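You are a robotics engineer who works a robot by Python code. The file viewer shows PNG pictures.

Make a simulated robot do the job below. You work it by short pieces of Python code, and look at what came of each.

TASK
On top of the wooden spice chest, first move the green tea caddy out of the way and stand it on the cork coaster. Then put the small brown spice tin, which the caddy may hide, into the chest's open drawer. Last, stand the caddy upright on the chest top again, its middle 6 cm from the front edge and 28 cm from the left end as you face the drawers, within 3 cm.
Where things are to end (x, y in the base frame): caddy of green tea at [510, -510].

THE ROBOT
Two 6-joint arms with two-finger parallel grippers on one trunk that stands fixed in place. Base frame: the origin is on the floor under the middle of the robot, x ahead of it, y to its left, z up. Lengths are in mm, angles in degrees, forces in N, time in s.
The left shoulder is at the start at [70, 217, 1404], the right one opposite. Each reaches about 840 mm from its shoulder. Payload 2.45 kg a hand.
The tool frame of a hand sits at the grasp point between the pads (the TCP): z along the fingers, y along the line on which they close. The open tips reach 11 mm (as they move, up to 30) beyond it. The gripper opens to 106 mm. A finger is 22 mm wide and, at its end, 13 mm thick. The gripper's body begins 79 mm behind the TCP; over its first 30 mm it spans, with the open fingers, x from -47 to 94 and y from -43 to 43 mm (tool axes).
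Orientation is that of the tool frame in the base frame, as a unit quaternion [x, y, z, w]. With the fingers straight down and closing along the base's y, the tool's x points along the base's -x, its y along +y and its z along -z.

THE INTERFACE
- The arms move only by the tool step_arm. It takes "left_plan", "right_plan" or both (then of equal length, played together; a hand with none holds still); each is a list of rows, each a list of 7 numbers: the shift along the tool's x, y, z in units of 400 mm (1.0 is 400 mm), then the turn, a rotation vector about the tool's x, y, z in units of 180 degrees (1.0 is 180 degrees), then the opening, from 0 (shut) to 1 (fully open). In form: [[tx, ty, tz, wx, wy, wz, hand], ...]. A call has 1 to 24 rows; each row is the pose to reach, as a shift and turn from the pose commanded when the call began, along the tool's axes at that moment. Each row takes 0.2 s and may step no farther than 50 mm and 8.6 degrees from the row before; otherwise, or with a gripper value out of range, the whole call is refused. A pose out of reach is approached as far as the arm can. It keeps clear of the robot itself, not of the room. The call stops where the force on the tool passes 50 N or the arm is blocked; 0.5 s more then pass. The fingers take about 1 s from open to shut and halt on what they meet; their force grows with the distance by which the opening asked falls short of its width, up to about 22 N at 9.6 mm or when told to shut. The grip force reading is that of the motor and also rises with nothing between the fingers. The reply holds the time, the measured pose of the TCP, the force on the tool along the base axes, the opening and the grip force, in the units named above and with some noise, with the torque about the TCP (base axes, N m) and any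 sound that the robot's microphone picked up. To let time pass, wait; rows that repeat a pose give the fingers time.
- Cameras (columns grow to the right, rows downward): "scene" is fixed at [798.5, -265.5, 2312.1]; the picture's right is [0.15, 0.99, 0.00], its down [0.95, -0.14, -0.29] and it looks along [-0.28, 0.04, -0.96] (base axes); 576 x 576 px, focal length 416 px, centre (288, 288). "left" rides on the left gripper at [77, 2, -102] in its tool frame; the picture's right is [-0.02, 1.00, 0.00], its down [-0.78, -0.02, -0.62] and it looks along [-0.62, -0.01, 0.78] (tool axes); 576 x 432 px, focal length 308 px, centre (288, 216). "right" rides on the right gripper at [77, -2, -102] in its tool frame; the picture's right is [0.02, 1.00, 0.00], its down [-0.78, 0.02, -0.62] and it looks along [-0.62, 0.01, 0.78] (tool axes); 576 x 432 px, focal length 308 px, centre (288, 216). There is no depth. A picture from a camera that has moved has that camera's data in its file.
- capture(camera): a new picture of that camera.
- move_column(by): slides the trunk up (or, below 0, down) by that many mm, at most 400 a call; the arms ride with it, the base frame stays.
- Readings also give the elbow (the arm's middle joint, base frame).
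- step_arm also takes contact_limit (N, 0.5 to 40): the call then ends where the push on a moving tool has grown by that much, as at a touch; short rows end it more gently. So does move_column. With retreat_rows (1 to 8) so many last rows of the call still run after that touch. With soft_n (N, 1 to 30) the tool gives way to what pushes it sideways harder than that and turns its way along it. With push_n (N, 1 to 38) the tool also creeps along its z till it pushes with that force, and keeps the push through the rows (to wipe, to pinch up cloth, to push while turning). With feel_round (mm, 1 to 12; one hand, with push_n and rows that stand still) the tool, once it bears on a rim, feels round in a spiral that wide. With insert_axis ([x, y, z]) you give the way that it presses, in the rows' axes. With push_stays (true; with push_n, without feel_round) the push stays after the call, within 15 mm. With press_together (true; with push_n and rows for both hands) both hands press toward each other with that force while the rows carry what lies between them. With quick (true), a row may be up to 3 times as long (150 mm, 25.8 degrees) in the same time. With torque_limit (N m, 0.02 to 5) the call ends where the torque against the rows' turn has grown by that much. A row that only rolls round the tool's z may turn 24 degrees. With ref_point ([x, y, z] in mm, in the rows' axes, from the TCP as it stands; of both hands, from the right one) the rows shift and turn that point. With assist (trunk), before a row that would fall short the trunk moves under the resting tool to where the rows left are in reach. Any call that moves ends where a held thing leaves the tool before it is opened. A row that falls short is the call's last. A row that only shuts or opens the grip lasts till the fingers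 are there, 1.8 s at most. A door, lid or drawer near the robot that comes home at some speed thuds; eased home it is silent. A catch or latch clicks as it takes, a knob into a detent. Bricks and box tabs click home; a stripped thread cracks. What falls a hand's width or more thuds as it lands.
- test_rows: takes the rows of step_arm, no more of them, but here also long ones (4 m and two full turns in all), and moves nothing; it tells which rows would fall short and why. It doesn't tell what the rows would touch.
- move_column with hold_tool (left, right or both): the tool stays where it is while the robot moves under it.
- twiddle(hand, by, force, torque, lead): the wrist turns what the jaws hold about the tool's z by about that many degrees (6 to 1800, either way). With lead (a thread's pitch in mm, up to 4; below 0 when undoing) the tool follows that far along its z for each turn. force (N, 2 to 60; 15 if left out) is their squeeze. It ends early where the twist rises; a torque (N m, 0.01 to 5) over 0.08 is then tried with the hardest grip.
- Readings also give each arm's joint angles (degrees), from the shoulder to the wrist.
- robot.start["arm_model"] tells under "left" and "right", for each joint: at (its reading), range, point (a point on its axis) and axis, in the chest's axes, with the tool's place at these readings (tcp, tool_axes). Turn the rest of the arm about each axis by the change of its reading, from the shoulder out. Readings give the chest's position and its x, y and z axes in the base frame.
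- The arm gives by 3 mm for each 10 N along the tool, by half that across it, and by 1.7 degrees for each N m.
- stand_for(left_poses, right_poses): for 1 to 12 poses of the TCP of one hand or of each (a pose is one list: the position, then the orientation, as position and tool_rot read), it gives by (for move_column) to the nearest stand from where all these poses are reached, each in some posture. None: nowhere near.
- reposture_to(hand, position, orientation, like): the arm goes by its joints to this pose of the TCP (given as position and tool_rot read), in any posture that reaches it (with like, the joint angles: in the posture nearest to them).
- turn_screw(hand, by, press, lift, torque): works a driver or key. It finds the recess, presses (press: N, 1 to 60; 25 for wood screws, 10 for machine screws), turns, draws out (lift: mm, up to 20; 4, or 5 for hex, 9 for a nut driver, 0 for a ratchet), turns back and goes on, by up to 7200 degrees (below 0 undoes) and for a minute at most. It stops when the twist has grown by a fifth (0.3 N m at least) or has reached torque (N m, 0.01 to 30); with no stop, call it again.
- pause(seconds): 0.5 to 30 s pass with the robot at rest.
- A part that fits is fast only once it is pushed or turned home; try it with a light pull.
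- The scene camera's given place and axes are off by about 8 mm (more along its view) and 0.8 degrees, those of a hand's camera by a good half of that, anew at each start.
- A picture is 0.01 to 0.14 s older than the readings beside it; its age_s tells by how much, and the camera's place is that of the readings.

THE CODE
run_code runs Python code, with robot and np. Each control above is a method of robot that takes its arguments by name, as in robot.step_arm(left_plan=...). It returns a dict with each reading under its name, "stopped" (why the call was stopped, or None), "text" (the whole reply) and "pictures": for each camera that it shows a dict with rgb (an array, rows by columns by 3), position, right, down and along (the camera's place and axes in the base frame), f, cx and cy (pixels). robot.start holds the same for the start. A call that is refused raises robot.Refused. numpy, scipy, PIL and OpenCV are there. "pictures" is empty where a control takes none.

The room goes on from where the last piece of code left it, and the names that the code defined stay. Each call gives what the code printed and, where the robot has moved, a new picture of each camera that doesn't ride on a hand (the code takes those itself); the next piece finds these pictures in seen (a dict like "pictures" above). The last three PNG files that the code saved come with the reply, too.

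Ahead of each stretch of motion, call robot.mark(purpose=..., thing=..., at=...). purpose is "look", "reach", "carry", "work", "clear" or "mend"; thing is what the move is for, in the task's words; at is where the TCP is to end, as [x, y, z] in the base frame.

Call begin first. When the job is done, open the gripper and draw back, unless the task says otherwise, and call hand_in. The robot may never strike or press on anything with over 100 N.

Request:
begin()

```text
The code runs in /workdir/runs/start0.
clock: 0.0
left_position: [402.1, 336.1, 1314.9]
left_tool_rot: [0.0, 1.0, 0.0, 0.0]
left_contact_force: [-1.2, 0.4, -0.2]
left_ft_torque: [0.01, 0.01, 0.01]
left_width: 105.8
left_grasp_force: 0.1
left_joint angles: [0.1, 136.8, 0.0, 117.2, 133.5, -70.6, 19.4]
left_elbow: [100.3, 423.1, 1620.7]
right_position: [369.7, -426.2, 1470.8]
right_tool_rot: [0.0, 1.0, 0.001, 0.0]
right_contact_force: [-0.3, 0.2, -0.3]
right_ft_torque: [-0.02, -0.01, 0.01]
right_width: 105.7
right_grasp_force: 0.0
right_joint angles: [13.1, 135.1, 0.0, 95.4, 135.9, -99.2, 3.9]
right_elbow: [52.7, -428.0, 1616.5]
trunk travel left (down, up): [-877.0, 63.0]
chest position: [1.2, -0.2, 1404.0]
chest axes: [[1.0, 0.0004, -0.0019], [-0.0004, 1.0, 0.0002], [0.0019, -0.0002, 1.0]]
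at 0 s; pictures: scene
```

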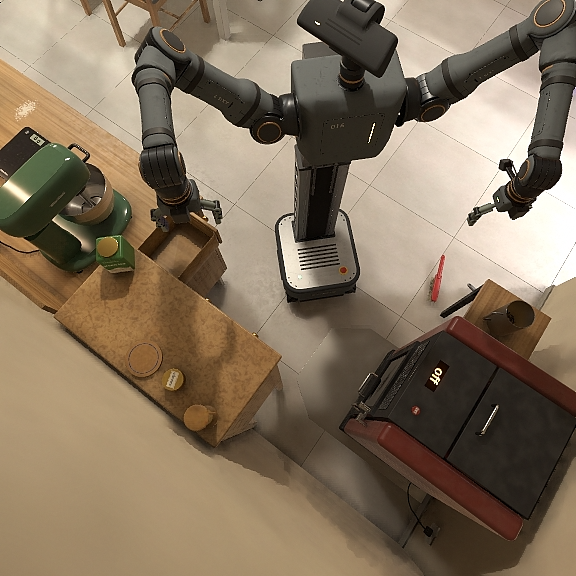

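```python
from PIL import Image
import json
print({k:v for k,v in robot.start.items() if k not in ('pictures','text')})
sc=robot.start['pictures']['scene']
print({k:v for k,v in sc.items() if k!='rgb'})
im=Image.fromarray(sc['rgb'])
im.crop((30,170,310,460)).resize((1120,1160),Image.LANCZOS).save('a.png')
r=robot.capture(camera='right'); print(r['text'])
Image.fromarray(r['pictures']['right']['rgb']).resize((1152,864),Image.LANCZOS).save('b.png')
P0=r['pictures']['right']
print({k:v for k,v in P0.items() if k!='rgb'})
r=robot.capture(camera='left')
Image.fromarray(r['pictures']['left']['rgb']).save('c.png')
```

```text
{'stopped': None, 'clock': 0.0, 'left_position': [402.1, 336.1, 1314.9], 'left_tool_rot': [0.0, 1.0, 0.0, 0.0], 'left_contact_force': [-1.2, 0.4, -0.2], 'left_ft_torque': [0.01, 0.01, 0.01], 'left_width': 105.8, 'left_grasp_force': 0.1, 'left_joint angles': [0.1, 136.8, 0.0, 117.2, 133.5, -70.6, 19.4], 'left_elbow': [100.3, 423.1, 1620.7], 'right_position': [369.7, -426.2, 1470.8], 'right_tool_rot': [0.0, 1.0, 0.001, 0.0], 'right_contact_force': [-0.3, 0.2, -0.3], 'right_ft_torque': [-0.02, -0.01, 0.01], 'right_width': 105.7, 'right_grasp_force': 0.0, 'right_joint angles': [13.1, 135.1, 0.0, 95.4, 135.9, -99.2, 3.9], 'right_elbow': [52.7, -428.0, 1616.5], 'trunk travel left (down, up)': [-877.0, 63.0], 'chest position': [1.2, -0.2, 1404.0], 'chest axes': [[1.0, 0.0004, -0.0019], [-0.0004, 1.0, 0.0002], [0.0019, -0.0002, 1.0]], 'arm_model': {'left': {'at': [0.13, 136.84, 0.0, 117.25, 133.5, -70.56, 19.39], 'range': [[-66.0, 170.0], [-23.0, 147.0], [0.0, 0.0], [2.0, 144.0], [-164.0, 164.0], [-115.0, 55.0], [-172.0, 172.0]], 'point': [[67.4, 148.0, 0.5], [67.4, 217.0, 0.5], [67.1, 278.1, 65.6], [96.1, 420.6, 217.7], [201.4, 406.3, 202.9], [396.6, 337.6, 130.5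], [396.8, 337.6, 75.5]], 'axis': [[0.0, -1.0, 0.0002], [1.0, 0.0, 0.0042], [0.0, 0.0, 0.0], [0.0029, 0.7293, -0.6842], [-0.8904, 0.3132, 0.3302], [-0.3321, -0.9432, -0.0007], [-0.0029, 0.0003, 1.0]], 'slides': [False, False, False, False, False, False, False], 'tcp': [397.2, 337.6, -86.5], 'tool_axes': [[-1.0, 0.0002, -0.0029], [0.0002, 1.0, -0.0003], [0.0029, -0.0003, -1.0]]}, 'right': {'at': [13.13, 135.15, 0.0, 95.45, 135.9, -99.19, 3.87], 'range': [[-66.0, 170.0], [-23.0, 147.0], [0.0, 0.0], [2.0, 144.0], [-164.0, 164.0], [-115.0, 55.0], [-172.0, 172.0]], 'point': [[67.4, -147.3, 0.6], [67.4, -216.3, 0.6], [52.9, -279.3, 62.2], [47.9, -426.2, 212.8], [147.4, -440.0, 250.5], [363.2, -425.4, 286.1], [363.4, -425.4, 231.1]], 'axis': [[0.0, -1.0, 0.0002], [-0.9734, -0.0001, -0.229], [0.0, 0.0, 0.0], [-0.1615, 0.7091, 0.6864], [0.9844, 0.067, 0.1624], [0.0678, -0.9977, 0.0004], [0.0028, -0.0002, -1.0]], 'slides': [False, False, False, False, False, False, False], 'tcp': [363.8, -425.4, 69.1], 'tool_axes': [[-1.0, -0.0004, -0.0028], [-0.0004, 1.0, -0.0002], [0.0028, -0.0002, -1.0]]}}}
{'position': array([ 798.5, -265.5, 2312.1]), 'right': array([0.1459, 0.9893, 0.    ]), 'down': array([ 0.9481, -0.1398, -0.2856]), 'along': array([-0.2825,  0.0417, -0.9584]), 'f': 416.1, 'cx': 288.0, 'cy': 288.0, 'age_s': 0.114}
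taken
{'position': array([ 292.5, -426.5, 1572.5]), 'right': array([-2.280e-02,  9.998e-01,  7.000e-04]), 'down': array([0.7831, 0.0174, 0.6217]), 'along': array([ 0.6214,  0.0148, -0.7833]), 'f': 307.5, 'cx': 288.0, 'cy': 216.0, 'age_s': 0.117}
at 0 s; pictures: a.png, b.png, c.png
```

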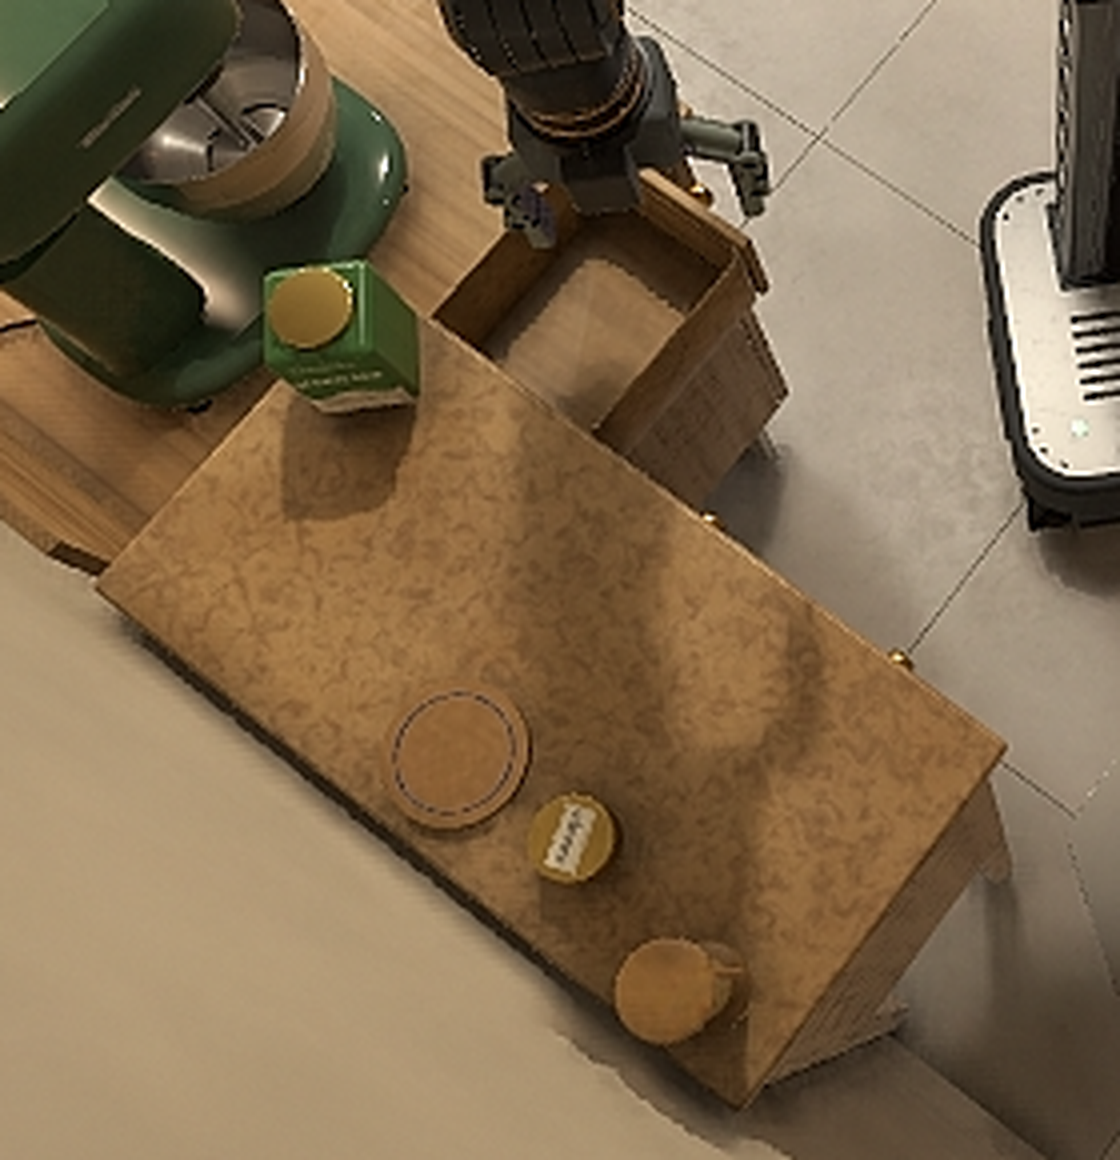

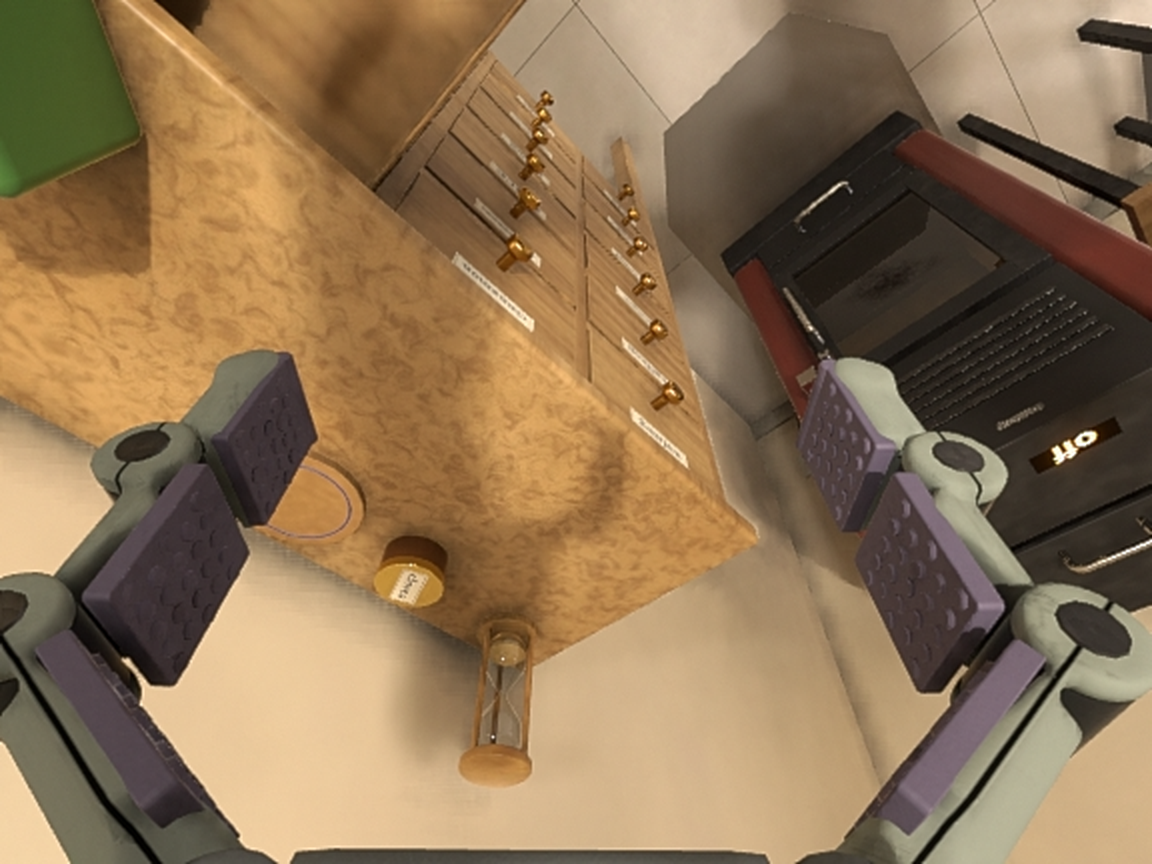

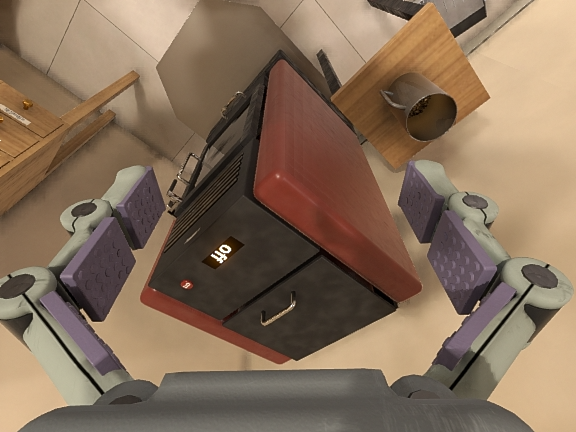

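```python
def ray(c,u,v):
    d=np.array(c['along'])+np.array(c['right'])*(u-c['cx'])/c['f']+np.array(c['down'])*(v-c['cy'])/c['f']
    return np.array(c['position'],float),d/np.linalg.norm(d)
def tri(*obs):
    A=np.zeros((3,3));b=np.zeros(3)
    rs=[ray(*o) for o in obs]
    for p,d in rs:
        M=np.eye(3)-np.outer(d,d);A+=M;b+=M@p
    x=np.linalg.solve(A,b)
    return x.round(1),[round(float(np.linalg.norm(np.cross(x-p,d))),1) for p,d in rs]
def onz(c,u,v,z):
    p,d=ray(c,u,v);return (p+d*(z-p[2])/d[2]).round(1)
def proj(c,x):
    d=np.array(x,float)-c['position'];a=d@c['along']
    return np.array([c['cx']+c['f']*(d@c['right'])/a,c['cy']+c['f']*(d@c['down'])/a])
S=lambda x,y:(sc,30+x/4,170+y/4)
H=lambda x,y:(P0,x/2,y/2)
print('front-left corner',tri(S(1005,746),H(758,537)))
print('tin lid',tri(S(571,839),H(409,585)))
print('hourglass top',tri(S(666,991),H(495,767)))
print('coaster',tri(S(455,754),H(301,501)))
print('caddy bottom corner',tri(S(418,403),H(143,140)))
print('drawer corner',tri(S(594,434),H(374,190)))
im.crop((85,220,155,290)).resize((1050,1050),Image.BICUBIC).save('a.png')
im.crop((115,330,225,440)).resize((1100,1100),Image.BICUBIC).save('b.png')
```

```text
front-left corner (array([ 662.3, -266.8, 1236.8]), [4.4, 4.4])
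tin lid (array([ 681.9, -539.6, 1273.6]), [6.4, 6.4])
hourglass top (array([ 781.3, -470.4, 1364.4]), [6.2, 6.2])
coaster (array([ 615.3, -613.6, 1251.6]), [5.7, 5.7])
caddy bottom corner (array([ 373.6, -627.7, 1250.5]), [6.4, 6.4])
drawer corner (array([ 403. , -524.4, 1219.9]), [11.5, 11.5])
at 0 s; pictures: a.png, b.png
```

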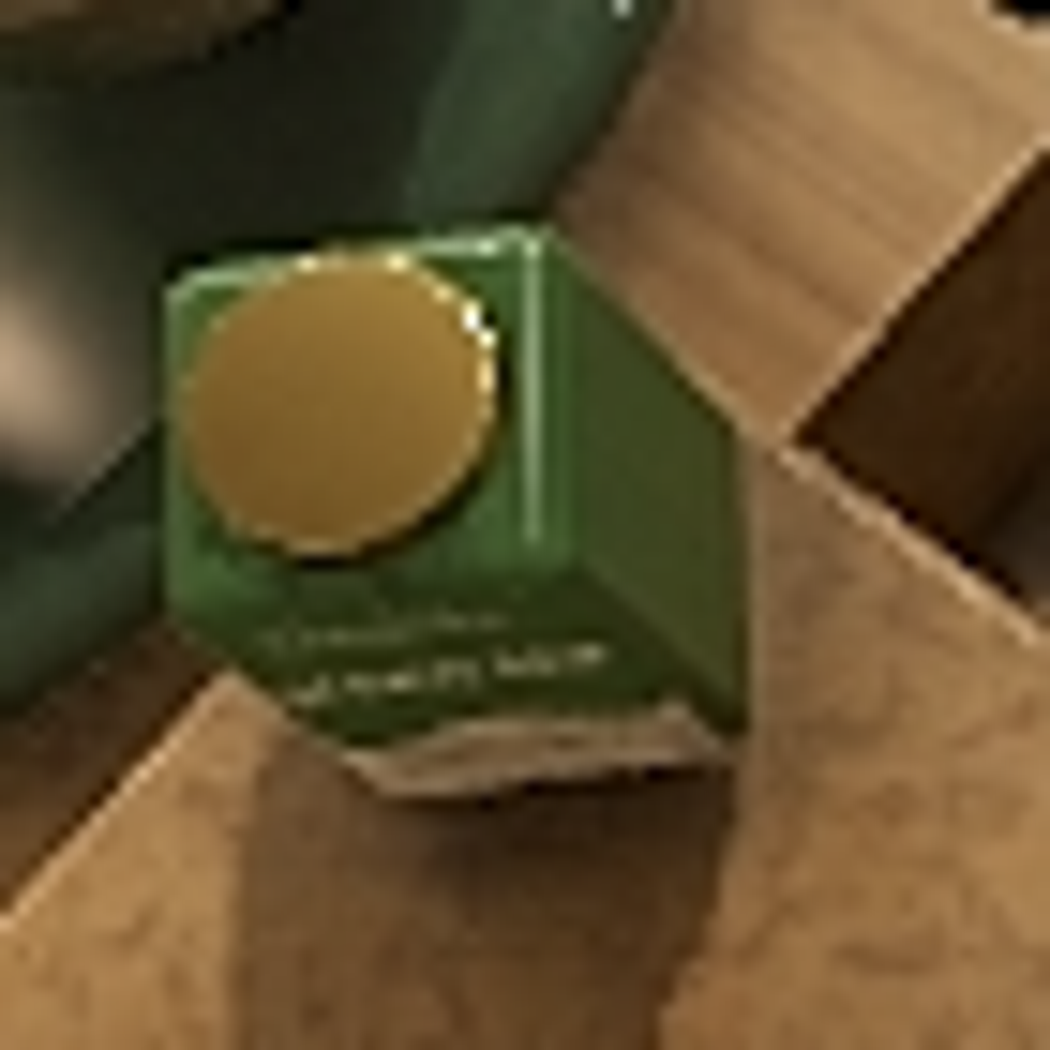

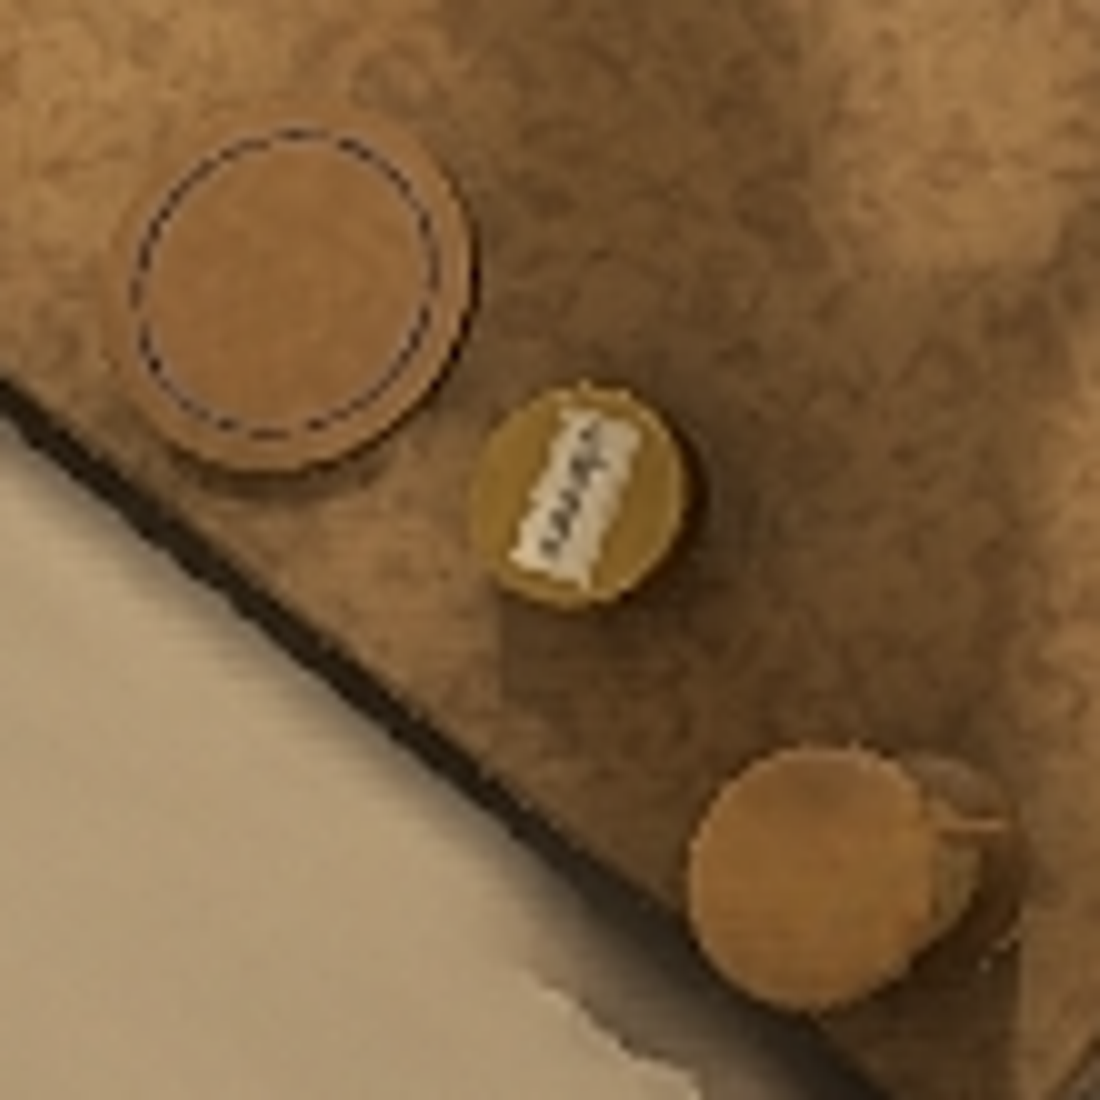

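```python
for z in (1235,1245):
    print('z',z)
    FL=onz(*S(1005,746),z);BL=onz(*S(738,1108),z);BR=onz(*S(97,587),z);F2=onz(*S(432,320),z);R2=onz(*S(280,382),z)
    print(FL,BL,BR,F2,R2)
    u=(F2-FL);u/=np.linalg.norm(u);n=(BL-FL);print(np.linalg.norm(n),np.linalg.norm(BR-BL));n/=np.linalg.norm(n)
    print(u,n,u@n,'goal',FL+280*u+60*n)
    FLh=onz(*H(758,537),z);F2h=onz(*H(150,0),z);L2h=onz(*H(540,662),z)
    uh=F2h-FLh;uh/=np.linalg.norm(uh);nh=L2h-FLh;nh/=np.linalg.norm(nh)
    print(FLh,F2h,uh,nh,uh@nh,FLh+280*uh+60*nh)
C=lambda x,y:(sc,85+x/15,220+y/15)
print('bottom',onz(*C(745,755),1243),onz(*C(385,802),1243),onz(*C(745,425),1243))
for z in (1340,1360,1380,1400):
    print(z,[onz(*C(*p),z) for p in [(580,565),(170,630),(160,280),(560,225)]],'lid',onz(*C(338,403),z+12),np.linalg.norm(onz(*C(180,420),z+12)-onz(*C(497,385),z+12)))
print('hand bottom',onz(*H(143,140),1243),onz(*H(103,0),1243))
print('drawer')
for z in (1210,1225):
    print([onz(*S(*p),z) for p in [(434,318),(594,434),(745,255),(645,175)]])
Image.fromarray(P0['rgb']).crop((0,0,288,216)).resize((1152,864),Image.BICUBIC).save('a.png')
im.crop((125,195,240,310)).resize((1150,1150),Image.BICUBIC).save('b.png')
im.crop((0,110,170,330)).resize((850,1100),Image.BICUBIC).save('c.png')
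```

```text
z 1235
[ 660.5 -262.7 1235. ] [ 853.  -453.6 1235. ] [ 469.3 -842.2 1235. ] [ 311.3 -614.6 1235. ] [ 342.  -719.8 1235. ]
271.1071006078594 546.1095586052309
[-0.70437843 -0.70982465  0.        ] [ 0.71005149 -0.70414976  0.        ] -0.0003220909361528232 goal [ 505.87713016 -503.69988769 1235.        ]
[ 665.6 -270.1 1235. ] [ 316.6 -617.3 1235. ] [-0.70893261 -0.70527622  0.        ] [ 0.7236615  -0.69015508  0.        ] -0.026277262257599993 [ 510.51855875 -508.98664795 1235.        ]
z 1245
[ 661.8 -262.7 1245. ] [ 852.5 -451.9 1245. ] [ 472.4 -836.8 1245. ] [ 315.9 -611.3 1245. ] [ 346.2 -715.6 1245. ]
268.631960123884 540.9473356991418
[-0.70435245 -0.70985043  0.        ] [ 0.70989319 -0.70430935  0.        ] -6.07175586330963e-05 goal [ 507.1749064  -503.71668059 1245.        ]
[ 654.5 -274.8 1245. ] [ 315.9 -611.6 1245. ] [-0.70898876 -0.70521978  0.        ] [ 0.72396801 -0.68983355  0.        ] -0.02680092136035106 [ 499.42122626 -513.65155008 1245.        ]
bottom [ 373.1 -623.6 1243. ] [ 372.6 -688.3 1243. ] [ 308.7 -620.9 1243. ]
1340 [array([ 374.2, -616.8, 1340. ]), array([ 375.8, -684.4, 1340. ]), array([ 312.4, -685. , 1340. ]), array([ 312.1, -618. , 1340. ])] lid [ 344.9 -651.1 1352. ] 52.01884273991493
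1360 [array([ 382.9, -609.6, 1360. ]), array([ 384.5, -675.7, 1360. ]), array([ 322.4, -676.4, 1360. ]), array([ 322.1, -610.8, 1360. ])] lid [ 354.3 -643.  1372. ] 50.91659847240385
1380 [array([ 391.7, -602.3, 1380. ]), array([ 393.2, -667.1, 1380. ]), array([ 332.4, -667.8, 1380. ]), array([ 332.1, -603.5, 1380. ])] lid [ 363.8 -635.  1392. ] 49.81696498182116
1400 [array([ 400.4, -595.1, 1400. ]), array([ 401.9, -658.5, 1400. ]), array([ 342.4, -659.1, 1400. ]), array([ 342.1, -596.3, 1400. ])] lid [ 373.2 -627.  1412. ] 48.817312502840586
hand bottom [ 373.6 -639.5 1243. ] [ 316.5 -633.4 1243. ]
drawer
[array([ 298.7, -621.2, 1210. ]), array([ 401.9, -515. , 1210. ]), array([ 282.5, -397.9, 1210. ]), array([ 208.7, -463.9, 1210. ])]
[array([ 305.5, -616.4, 1225. ]), array([ 407.3, -511.6, 1225. ]), array([ 289.5, -396.1, 1225. ]), array([ 216.7, -461.2, 1225. ])]
at 0 s; pictures: a.png, b.png, c.png
```

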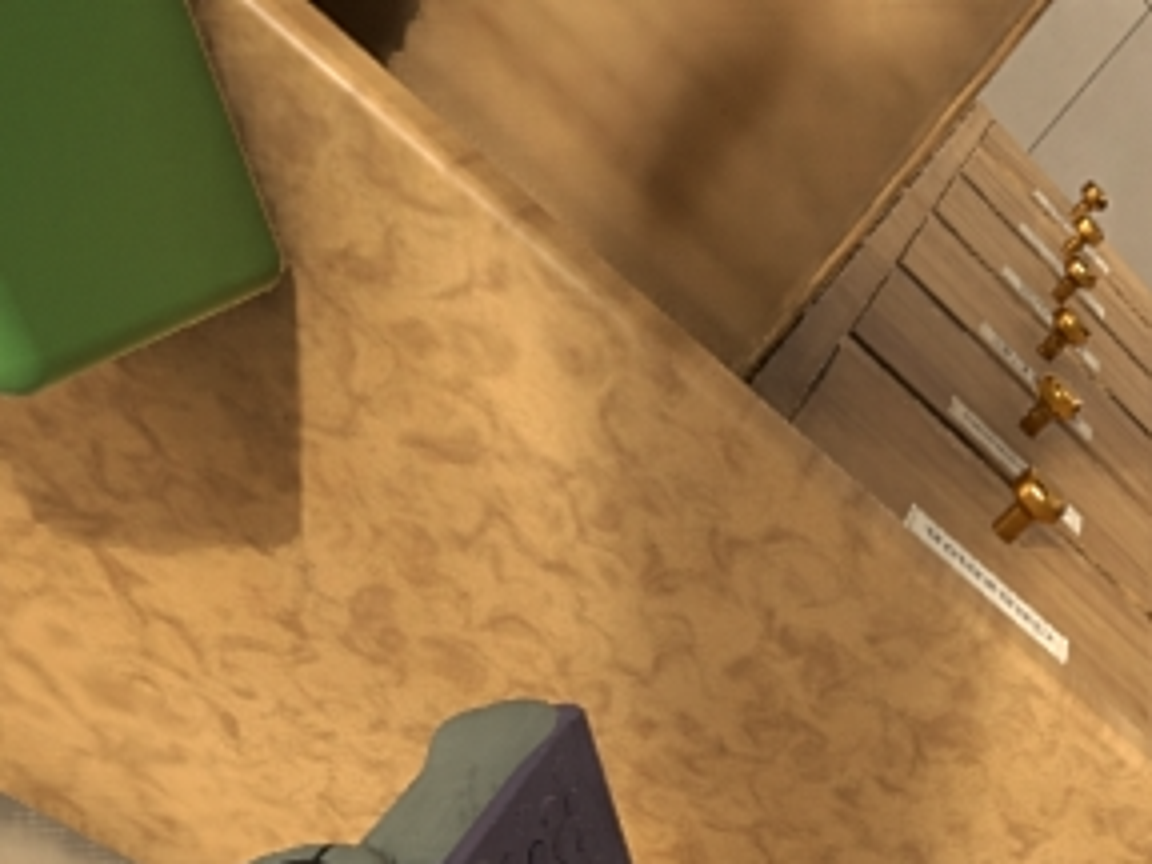

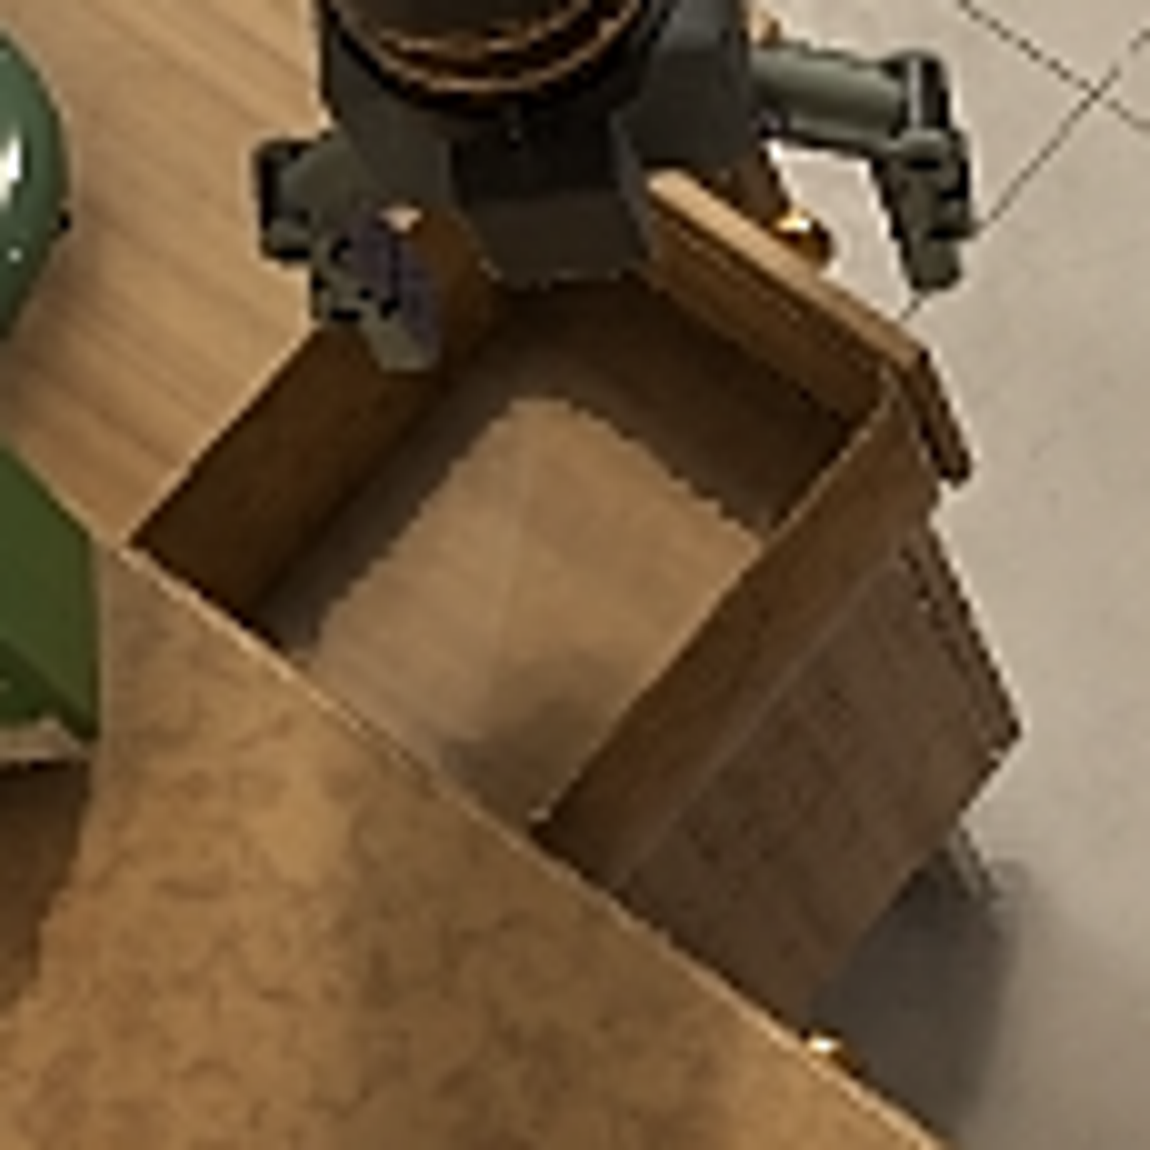

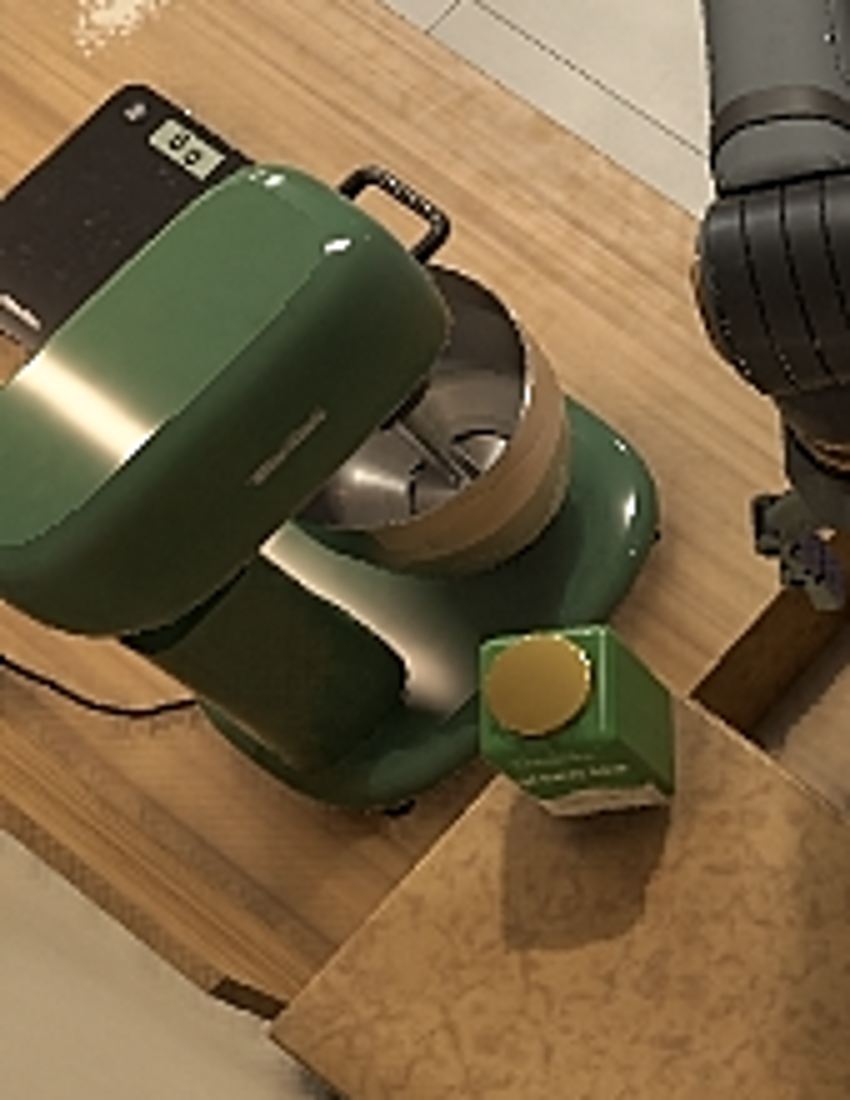

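```python
from scipy.spatial.transform import Rotation as R, Slerp
from scipy.optimize import least_squares
def onplane(c,u,v,n,d0):
    p,d=ray(c,u,v);n=np.array(n,float);return (p+d*(d0-p@n)/(d@n)).round(1)
st=robot.start
R0=R.from_quat(st['right_tool_rot']);p0=np.array(st['right_position'])
for nm,px in dict(tipL=(290,353),tipLo=(222,365),padLend=(218,437),knL=(142,445),knLo=(92,455),pad2a=(200,467),pad2b=(85,598),kn2L=(0,610),pad3a=(38,650),pad3b=(165,822),tipR=(825,362),knR=(958,456),knRo=(1007,470),kn2R=(1093,630),kn2Ro=(1152,640)).items():
    x=onplane(*H(*px),[1,0,0],p0[0]-11);print(nm,R0.inv().apply(x-p0).round(1))
uu=np.array([-1,-1,0])/2**.5;nn=np.array([1,-1,0])/2**.5
def un(p):return np.array([p@uu,p@nn,p[2]]).round(1)
print('FL',un(onz(*S(1005,746),1238)),un(onz(*H(758,537),1238)),'BL',un(onz(*S(738,1108),1238)),'BR',un(onz(*S(97,587),1238)))
print('knobs',[un(onplane(*H(*p),nn,645)) for p in [(518,248),(528,199),(534,163),(539,135),(543,115),(546,98)]])
D=lambda x,y:(sc,125+x/10,195+y/10)
for u0 in (70,78):
  print('drawer side',u0,[un(onplane(*D(*p),uu,u0)) for p in [(535,825),(893,385),(920,350),(970,470),(935,520),(610,885)]])
for u0 in (222,228):
  print('far side',u0,[un(onplane(*D(*p),uu,u0)) for p in [(135,548),(320,330),(245,615),(500,300)]])
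print('table',un(onplane(*S(50,548),nn,930)))
am=st['arm_model']['right']
def fk(q,chest=np.array([1.2,-0.2,1404.])):
    T=np.eye(4);pts=[]
    for i in range(7):
        a=np.array(am['axis'][i]);pt=np.array(am['point'][i])
        pts.append(T[:3,:3]@pt+T[:3,3])
        if np.linalg.norm(a)<.5: continue
        Rm=R.from_rotvec(a/np.linalg.norm(a)*np.radians(q[i]-am['at'][i])).as_matrix()
        M=np.eye(4);M[:3,:3]=Rm;M[:3,3]=pt-Rm@pt;T=T@M
    p=T[:3,:3]@np.array(am['tcp'])+T[:3,3]+chest
    return p,R.from_matrix(T[:3,:3]@np.array(am['tool_axes']).T),np.array(pts)+chest
def ik(p,Rt,q0,chest=np.array([1.2,-0.2,1404.])):
    idx=[0,1,3,4,5,6];rg=np.array(am['range'])[idx]
    def f(x):
        q=np.zeros(7);q[idx]=x;a,b,_=fk(q,chest);return np.r_[a-p,300*(b*Rt.inv()).as_rotvec()]
    s=least_squares(f,np.clip(np.array(q0)[idx],rg[:,0]+.1,rg[:,1]-.1),bounds=(rg[:,0],rg[:,1]))
    q=np.zeros(7);q[idx]=s.x;return q.round(1),round(float(np.linalg.norm(s.fun)),1)
def ori(yaw,tilt):
    return R.from_euler('z',yaw,degrees=True)*R.from_euler('y',-tilt,degrees=True)*R.from_quat([0,1,0,0])
print(ori(-45,25).as_matrix().T.round(2))
q0=st['right_joint angles']
for t in (20,25,30):
  for nm,p,y in [('caddy',[342,-662,1310],0),('coaster',[615,-616,1316],-45),('tin',[682,-542,1260],-45),('drawer',[325,-530,1175],-45),('goal',[510,-510,1310],-45)]:
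    q,e=ik(np.array(p,float),ori(y,t),q0);print(t,nm,q,e,fk(q)[2][3].round(), robot.stand_for(right_poses=[list(p)+list(ori(y,t).as_quat())])['text'][:100])
```

```text
tipL [ 11.  -56.7   5.8]
tipLo [ 11.  -68.1   0.8]
padLend [ 11.  -58.9 -21.4]
knL [ 11.  -70.2 -23.8]
knLo [ 11.  -76.6 -26.6]
pad2a [ 11.  -58.2 -28.9]
pad2b [ 11.  -60.8 -53.9]
kn2L [ 11.  -70.  -55.8]
pad3a [ 11.  -61.7 -61.2]
pad3b [ 11.  -37.6 -79. ]
tipR [11.  52.6  6.5]
knR [ 11.   65.8 -22.9]
knRo [ 11.   72.4 -26.2]
kn2R [ 11.   66.5 -56.5]
kn2Ro [ 11.   73.1 -57.8]
FL [-281.6  653.1 1238. ] [-276.3  660.3 1238. ] BL [-282.6  923.4 1238. ] BR [ 261.9  926.9 1238. ]
knobs [array([   7. ,  645. , 1177.4]), array([   6.3,  645. , 1075.9]), array([  7.1, 645. , 975.6]), array([  7.4, 645. , 870.9]), array([  7.1, 645. , 773.3]), array([  7.5, 645. , 672.7])]
drawer side 70 [array([  70. ,  648.8, 1238.5]), array([  70. ,  493.4, 1249.4]), array([  70. ,  481.3, 1251.1]), array([  70. ,  480.3, 1164.1]), array([  70. ,  497.8, 1159.4]), array([  70. ,  642.9, 1168.2])]
drawer side 78 [array([  78. ,  646.9, 1219.3]), array([  78. ,  488.8, 1230.4]), array([  78. ,  476.4, 1232.1]), array([  78. ,  475.4, 1143.5]), array([  78. ,  493.2, 1138.8]), array([  78. ,  641. , 1147.8])]
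far side 222 [array([ 222. ,  652.1, 1219.9]), array([ 222. ,  571.8, 1225.2]), array([ 222. ,  641.5, 1145.1]), array([ 222. ,  520.6, 1157.8])]
far side 228 [array([ 228. ,  651.1, 1209. ]), array([ 228. ,  569.9, 1214.3]), array([ 228. ,  640.4, 1133.4]), array([ 228. ,  518.2, 1146.2])]
table [ 318.8  930.  1218.1]
[[-0.64  0.64 -0.42]
 [ 0.71  0.71  0.  ]
 [ 0.3  -0.3  -0.91]]
20 caddy [  27.5   90.     0.    58.3   86.6 -103.4  -31.8] 62.7 [  95. -514. 1418.] by: -200.0
20 coaster [-58.2 144.2   0.   29.6 156.7 -68.   15.5] 0.0 [ 289. -391. 1507.] by: None
20 tin [-55.4 147.    0.   47.6 155.9 -51.5  24.2] 43.7 [ 291. -379. 1522.] by: None
20 drawer [ -5.3  90.    0.  107.8  71.3 -89.4  65.7] 117.4 [  98. -514. 1402.] by: -400.0
20 goal [-13.5 129.2   0.   92.9 112.  -62.   53.5] 0.0 [ 141. -447. 1581.] by: 0.0
25 caddy [  28.2   90.     0.    55.6   88.9 -100.9  -34.3] 74.5 [  95. -514. 1419.] by: -200.0
25 coaster [-49.1 142.4   0.   44.5 146.8 -57.4  22.2] 0.0 [ 266. -398. 1537.] by: None
25 tin [-52.7 147.    0.   53.5 149.2 -45.   29.7] 37.7 [ 285. -379. 1533.] by: None
25 drawer [ -7.3  90.    0.  113.2  64.3 -88.7  72.8] 124.0 [  98. -514. 1401.] by: -400.0
25 goal [-10.1 126.    0.   97.9 102.4 -61.1  60. ] 0.0 [ 128. -457. 1572.] by: 0.0
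30 caddy [ 28.6  90.    0.   52.5  91.7 -98.5 -37.5] 86.0 [  95. -514. 1419.] by: -200.0
30 coaster [-43.3 140.7   0.   54.4 137.  -49.7  29.6] 0.0 [ 248. -405. 1552.] by: 0.0
30 tin [-50.4 147.    0.   58.9 141.  -39.1  36.8] 32.4 [ 280. -379. 1541.] by: None
30 drawer [-10.4  90.    0.  118.8  56.2 -88.7  80.6] 128.8 [  98. -514. 1399.] by: -400.0
30 goal [ -7.1 122.2   0.  102.6  92.2 -61.7  66.2] 0.0 [ 117. -468. 1558.] by: 0.0
at 0 s; pictures: scene
```

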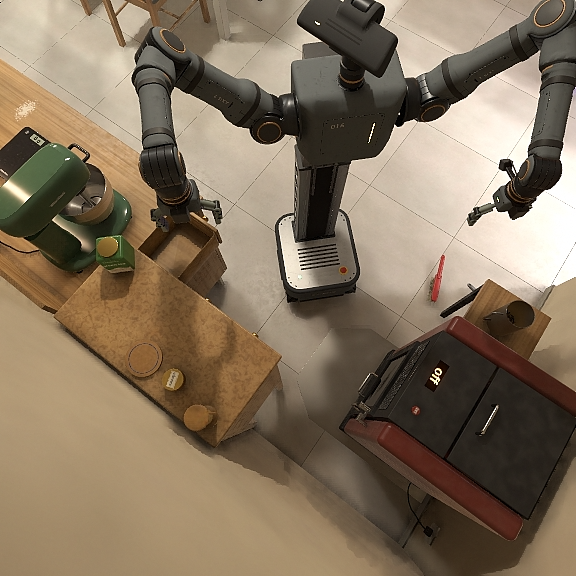

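```python
PL=robot.capture(camera='left')['pictures']['left']
print('stove corner',tri((sc,456,318),(PL,272,178)),'mug',tri((sc,520,314),(PL,432,117)))
print('counter foot',un(onz(*D(985,885),0)),'panel bottom',un(onz(*D(1020,730),150)))
for u0 in (270,290,310):
    print(u0,'counter top corner',un(onplane(*D(930,520),uu,u0)),un(onplane(*D(1020,730),uu,u0)),un(onplane(*D(985,885),uu,u0)),un(onplane(*D(765,15),uu,u0)))
for z in (900,1000,1100):
    print(z,'mixer feet',un(onz(*S(195,408),z)),un(onz(*S(405,190),z)),'front edge',un(onz(sc,76,110,z)),un(onz(sc,140,153,z)),'head',un(onz(sc,68,159,z+340)),un(onz(sc,3,220,z+340)))
rg=np.array(am['range'])
def ikall(p,Rt,h):
    ch=np.array([1.2,-0.2,1404.+h]);out=[]
    for s in ([0,130,0,90,130,-80,0],[60,50,0,80,40,-80,0],[60,120,0,70,130,-100,30],[100,60,0,70,60,-100,60]):
        q,e=ik(np.array(p,float),Rt,s,ch)
        if e<1 and not any(np.abs(q-o).max()<3 for o in out): out.append(q)
    return [(q,un(fk(q,ch)[2][3])) for q in out]
for y in (0,-90,90):
  for t in (25,35,45,60):
    for h in (0,-100,-200,-300,-400):
        for q,el in ikall([342,-662,1310],ori(y,t),h): print('caddy',y,t,h,q,el)
```

```text
stove corner (array([587. , 311.2, 992.7]), [4.6, 4.6]) mug (array([574.6, 645.6, 777.9]), [6.7, 6.7])
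counter foot [351.4 401.1   0. ] panel bottom [345.  343.2 150. ]
270 counter top corner [270.  386.2 648. ] [270.  385.7 374.7] [270.  440.4 258.2] [ 270.   368.8 1060.3]
290 counter top corner [290.  374.8 596.6] [290.1 374.3 314.8] [290.  430.7 194.7] [ 290.1  356.9 1021.6]
310 counter top corner [310.  363.5 545.1] [310.  363.  254.9] [310.  421.  131.2] [310.  345.1 982.9]
900 mixer feet [511.3 813.5 900. ] [506.8 543.  900. ] front edge [1014.1  322.6  900. ] [669.  317.3 900. ] head [ 574.5  564.6 1240. ] [ 579.7  815.3 1240. ]
1000 mixer feet [ 448.4  809.3 1000. ] [ 444.3  557.8 1000. ] front edge [ 915.6  353.1 1000. ] [ 595.   348.2 1000. ] head [ 485.7  582.  1340. ] [ 490.5  809.4 1340. ]
1100 mixer feet [ 385.5  805.  1100. ] [ 381.6  572.7 1100. ] front edge [ 817.1  383.5 1100. ] [ 520.9  379.  1100. ] head [ 397.   599.5 1440. ] [ 401.2  803.6 1440. ]
caddy 0 25 -200 [  24.8  113.9    0.    59.4  111.  -101.8  -28.4] [ 313.9  377.1 1326.5]
caddy 0 35 -200 [  53.4   96.2    0.    67.5   88.4 -109.5  -23.7] [ 319.6  405.  1247.6]
caddy 0 35 -300 [  8.1 128.8   0.   37.5 135.1 -99.8 -38.9] [ 266.7  367.5 1293.4]
caddy 0 45 -300 [ 25.4 121.4   0.   51.4 126.3 -92.7 -32.2] [ 312.5  352.9 1257.3]
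caddy 0 60 -300 [ 58.8 101.3   0.   66.3 100.8 -93.5 -23.3] [ 335.4  383.5 1160.1]
caddy 0 60 -300 [  90.5   78.7    0.    66.3   67.  -113.5  -25.4] [ 269.9  449.  1134.9]
caddy 0 60 -400 [ 11.3 131.1   0.   30.1 150.1 -90.  -40.7] [ 270.   353.3 1202.3]
caddy -90 25 -200 [  10.6  124.8    0.    70.9   95.8 -102.2   66.2] [ 279.1  372.7 1377. ]
caddy -90 25 -300 [  -7.5  140.8    0.    41.2  112.5 -104.3   48.7] [ 195.9  376.3 1329.5]
caddy -90 35 -200 [  16.9  120.7    0.    81.7   82.5 -103.    71.6] [ 296.9  371.2 1358.6]
caddy -90 35 -300 [  2.3 139.1   0.   58.6 101.1 -99.   57.9] [ 228.1  353.6 1330.6]
caddy -90 45 -200 [  22.8  114.3    0.    91.2   67.3 -106.4   74.5] [ 310.8  379.  1329. ]
caddy -90 45 -300 [  8.9 136.8   0.   71.7  89.4 -96.5  65.2] [ 252.   342.3 1323.5]
caddy -90 45 -400 [ 128.    30.4    0.    35.3  -61.9 -109.7   12. ] [  81.1  438.  1186.4]
caddy -90 60 -300 [ 16.1 131.1   0.   87.4  69.8 -97.2  73.3] [ 281.7  341.7 1300.8]
caddy -90 60 -400 [  4.3 146.7   0.   63.3  86.  -90.4  59.6] [ 212.8  324.5 1254.9]
caddy -90 60 -400 [ 108.6   33.3    0.    63.3  -57.4 -105.7    4.1] [  60.2  477.  1112.5]
caddy 90 25 0 [ -31.5  113.1    0.    33.   144.8 -108.9 -137.7] [ 237.3  456.  1488.9]
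at 0 s; pictures: none, as the robot has not moved
```

```python
from scipy.interpolate import CubicSpline, PchipInterpolator
state=dict(st)
def upd(r):
    for k,v in r.items():
        if k not in('pictures','text'): state[k]=v
    print('t',r.get('clock'),'stop',r['stopped'],'pos',r.get('right_position'),'rot',r.get('right_tool_rot'),'F',r.get('right_contact_force'),'T',r.get('right_ft_torque'),'w',r.get('right_width'),'g',r.get('right_grasp_force'),'q',r.get('right_joint angles'),'el',r.get('right_elbow'),'chest',r.get('chest position'))
    return r
def cur(): return np.array(state['right_position'],float),R.from_quat(state['right_tool_rot'])
def mkrows(wps,Rend,g0,g1=None,n=None,step=32,hold=0):
    p,Rc=cur();P=np.array([p]+[np.array(w,float) for w in wps])
    if Rend is None: Rend=Rc
    if g1 is None: g1=g0
    s=np.r_[0,np.cumsum(np.linalg.norm(np.diff(P,axis=0),axis=1))];L=s[-1]
    f=PchipInterpolator(s/L,P)
    rv=(Rc.inv()*Rend).as_rotvec();ang=np.degrees(np.linalg.norm(rv))
    if n is None: n=int(min(24-hold,max(3,np.ceil(L*1.35/step),np.ceil(ang*1.35/7))))
    rows=[]
    for i in range(1,n+1):
        t=i/n;e=0.3*t+0.7*(3*t*t-2*t**3)
        rows.append([*map(float,Rc.inv().apply(f(e)-p)/400),*map(float,rv*e/np.pi),float(g0+(g1-g0)*min(1,t*1.5))])
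    return rows+[rows[-1]]*hold
def go(wps,Rend,g0,g1=None,n=None,step=32,hold=0,**k):
    return upd(robot.step_arm(right_plan=mkrows(wps,Rend,g0,g1,n,step,hold),**k))
views=[]
def snap(name='a.png',s=2):
    c=robot.capture(camera='right')['pictures']['right'];c=dict(c);c['tcp']=cur();views.append(c)
    Image.fromarray(c['rgb']).resize((576*s,432*s),Image.LANCZOS).save(name);return c
print(robot.test_rows(right_plan=mkrows([[340,-664,1505]],ori(0,25),1))['text'])
def sim(qa,qb,h):
    ch=np.array([1.2,-0.2,1404.+h]);_,Ra,_=fk(qa,ch);up=Ra.inv().apply([0,0,1])
    for t in np.linspace(0,1,9):
        p,Rr,pts=fk(qa+(qb-qa)*t,ch);print('  ',un(p),'tilt',np.degrees(np.arccos(min(1,Rr.apply(up)[2]))).round(1),'el',un(pts[3]))
for nm,p,y,t,hs in [('cad',[340,-664,1505],0,25,[0]),('coaster hi',[610,-612,1370],-45,25,[0,-50,-100]),('coaster',[615,-618,1312],-45,25,[0,-50,-100]),('tin',[679,-539,1273],-45,25,[0,-50,-100]),('goal',[510,-510,1306],-45,25,[0,-50,-100]),
   ('dr45',[272,-484,1177],-45,25,[-350,-400]),('dr+45',[297,-509,1177],45,25,[-350,-400]),('dr135',[300,-505,1177],-135,25,[-250,-300,-350])]:
    for h in hs:
        for q,el in ikall(p,ori(y,t),h): print(nm,h,q,el)
qa=ikall([340,-664,1505],ori(0,25),0)[0][0]
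for q,_ in ikall([610,-612,1370],ori(-45,25),0):
    print(q);sim(qa,q,0)
im.crop((455,140,576,250)).resize((1089,990),Image.BICUBIC).save('a.png')
```

```text
every row is in reach
cad 0 [  26.7  112.4    0.    60.1  108.8 -102.5  -28.2] [ 316.6  378.7 1519.2]
coaster hi 0 [-45.9 144.    0.   40.5 147.3 -64.3  20.5] [  91.7  461.9 1551.3]
coaster hi 0 [  83.2   36.     0.    40.5   -0.3 -100.4    9.9] [  56.7  496.9 1406. ]
coaster hi -50 [-50.2 146.6   0.   25.8 152.6 -74.4  15.3] [  72.3  465.6 1491.3]
coaster hi -50 [ 97.9  33.4   0.   25.8  -9.1 -97.7   7.7] [  49.3  488.5 1418.6]
coaster 0 [-49.7 142.2   0.   44.2 147.  -57.1  22. ] [  93.4  470.8 1534.5]
coaster 0 [ 73.8  37.8   0.   44.2   5.4 -96.6  12.3] [  67.9  496.2 1367.9]
coaster -50 [-49.4 144.1   0.   36.5 149.7 -64.7  18.7] [  85.1  467.9 1489.4]
coaster -50 [ 84.6  35.9   0.   36.5  -1.1 -97.6   9.5] [  56.2  496.7 1361.9]
coaster -100 [-56.7 146.8   0.   16.8 156.7 -77.1  12.7] [  61.3  475.4 1417.1]
coaster -100 [102.4  33.2   0.   16.9 -11.4 -92.4   7.9] [  52.4  484.2 1387.5]
tin 0 [ 75.4  26.7   0.   37.   -2.  -90.4  20. ] [  11.8  483.4 1366.7]
tin -50 [ 84.5  25.8   0.   30.   -5.9 -91.6  18.4] [   5.5  483.8 1358.9]
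goal 0 [-10.4 125.6   0.   98.1 101.8 -60.9  60.4] [ 233.2  415.2 1569.8]
goal -50 [ -7.8 130.8   0.   94.5 109.6 -63.7  55.1] [ 224.7  400.1 1543.4]
goal -100 [ -6.6 136.3   0.   89.3 117.6 -66.8  49.4] [ 212.   385.  1515.1]
dr45 -400 [  42.6  131.2    0.   100.3  115.8 -109.1   44.5] [ 341.6  281.3 1168.8]
[-45.9 144.    0.   40.5 147.3 -64.3  20.5]
   [ 229.1  709.9 1505.4] tilt 0.0 el [ 316.6  378.7 1519.2]
   [ 217.9  727.4 1502.1] tilt 1.8 el [ 301.7  381.7 1539.5]
   [ 201.9  746.8 1498.1] tilt 2.8 el [ 281.6  388.  1557.5]
   [ 180.8  767.6 1491.8] tilt 3.3 el [ 256.7  397.3 1571.9]
   [ 154.1  789.5 1481.6] tilt 3.2 el [ 227.9  409.1 1581.3]
   [ 122.2  811.5 1465.7] tilt 2.7 el [ 195.8  422.4 1584.5]
   [  85.3  832.3 1442.6] tilt 1.9 el [ 161.6  436.4 1580.9]
   [  44.5  850.4 1410.9] tilt 1.0 el [ 126.5  450.  1569.8]
   [9.0000e-01 8.6400e+02 1.3698e+03] tilt 0.1 el [  91.7  461.9 1551.3]
[  83.2   36.     0.    40.5   -0.3 -100.4    9.9]
   [ 229.1  709.9 1505.4] tilt 0.0 el [ 316.6  378.7 1519.2]
   [ 258.6  740.6 1461.1] tilt 2.7 el [ 318.5  398.1 1476.1]
   [ 267.7  769.8 1414.2] tilt 5.2 el [ 306.8  419.6 1437. ]
   [ 256.4  797.3 1370.8] tilt 7.2 el [ 282.7  441.9 1405. ]
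   [ 226.5  822.1 1336.7] tilt 8.4 el [ 248.1  463.1 1382.5]
   [ 181.3  842.9 1317. ] tilt 8.6 el [ 205.3  481.3 1371.2]
   [ 125.5  858.  1314.9] tilt 7.5 el [ 157.2  494.2 1371.8]
   [  63.8  865.7 1332.5] tilt 4.7 el [ 106.6  500.  1383.8]
   [1.0000e+00 8.6410e+02 1.3701e+03] tilt 0.0 el [  56.7  496.9 1406. ]
at 0 s; pictures: scene, a.png
```

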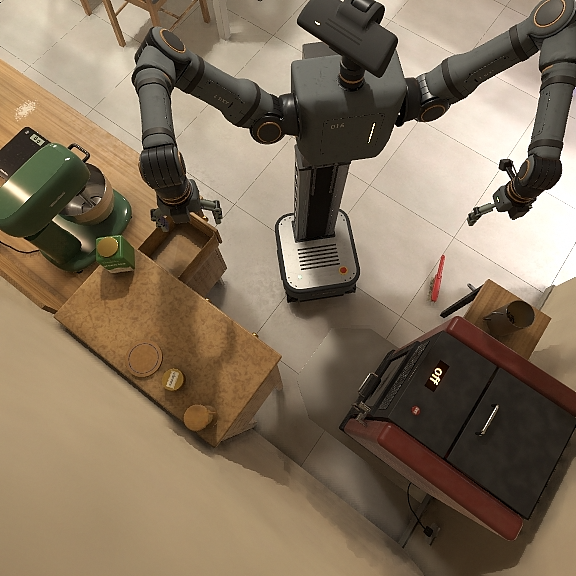

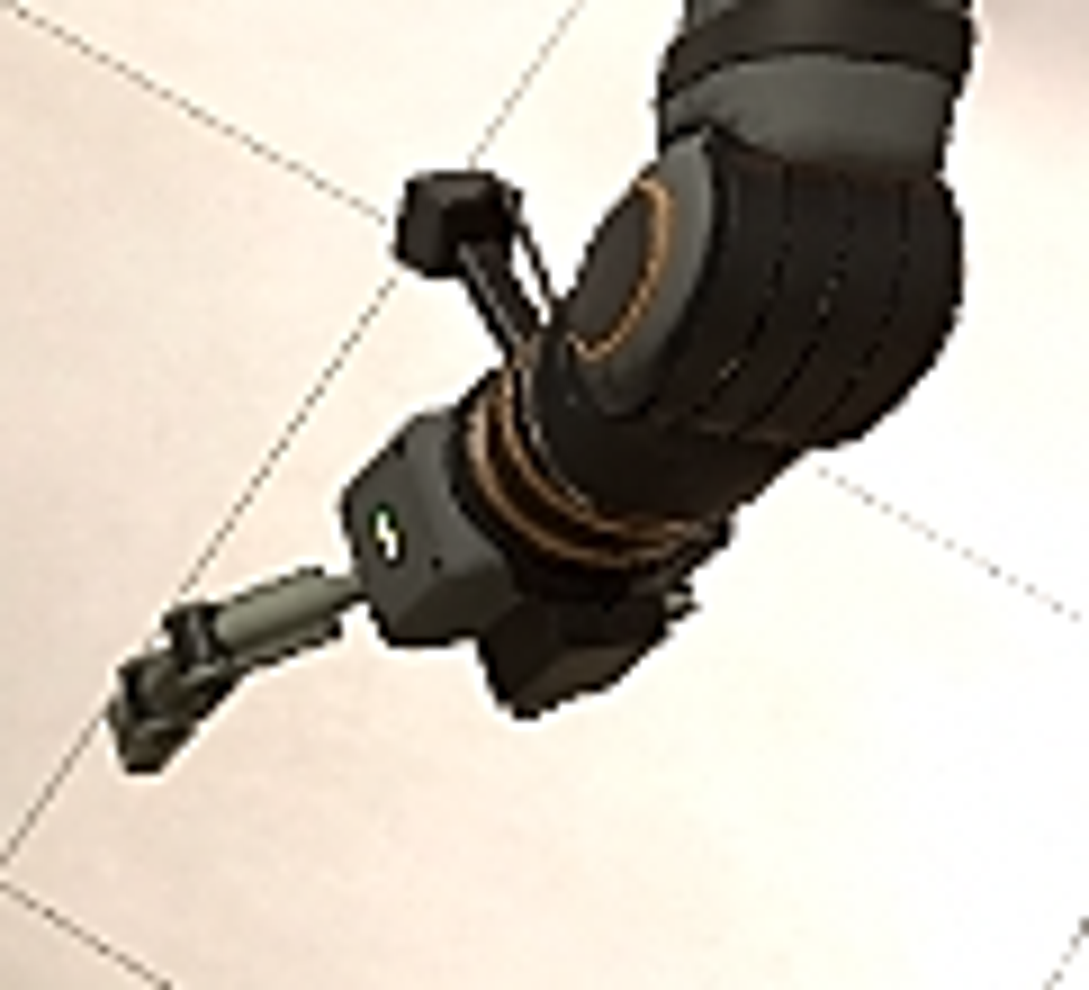

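```python
robot.mark(purpose='reach',thing='green tea caddy',at=[340,-664,1308])
go([[340,-664,1503]],ori(0,25),1)
c1=snap()
```

```text
t 3.8 stop None pos [338.2, -663.4, 1505.7] rot [-0.001, 0.976, -0.001, 0.217] F [0.4, 0.6, 0.0] T [0.01, 0.0, -0.02] w 105.7 g 0.1 q [29.7, 111.2, 0.0, 61.4, 106.6, -103.9, -27.5] el [43.6, -492.8, 1513.8] chest [2.4, -1.6, 1404.9]
at 4 s; pictures: scene, a.png
```

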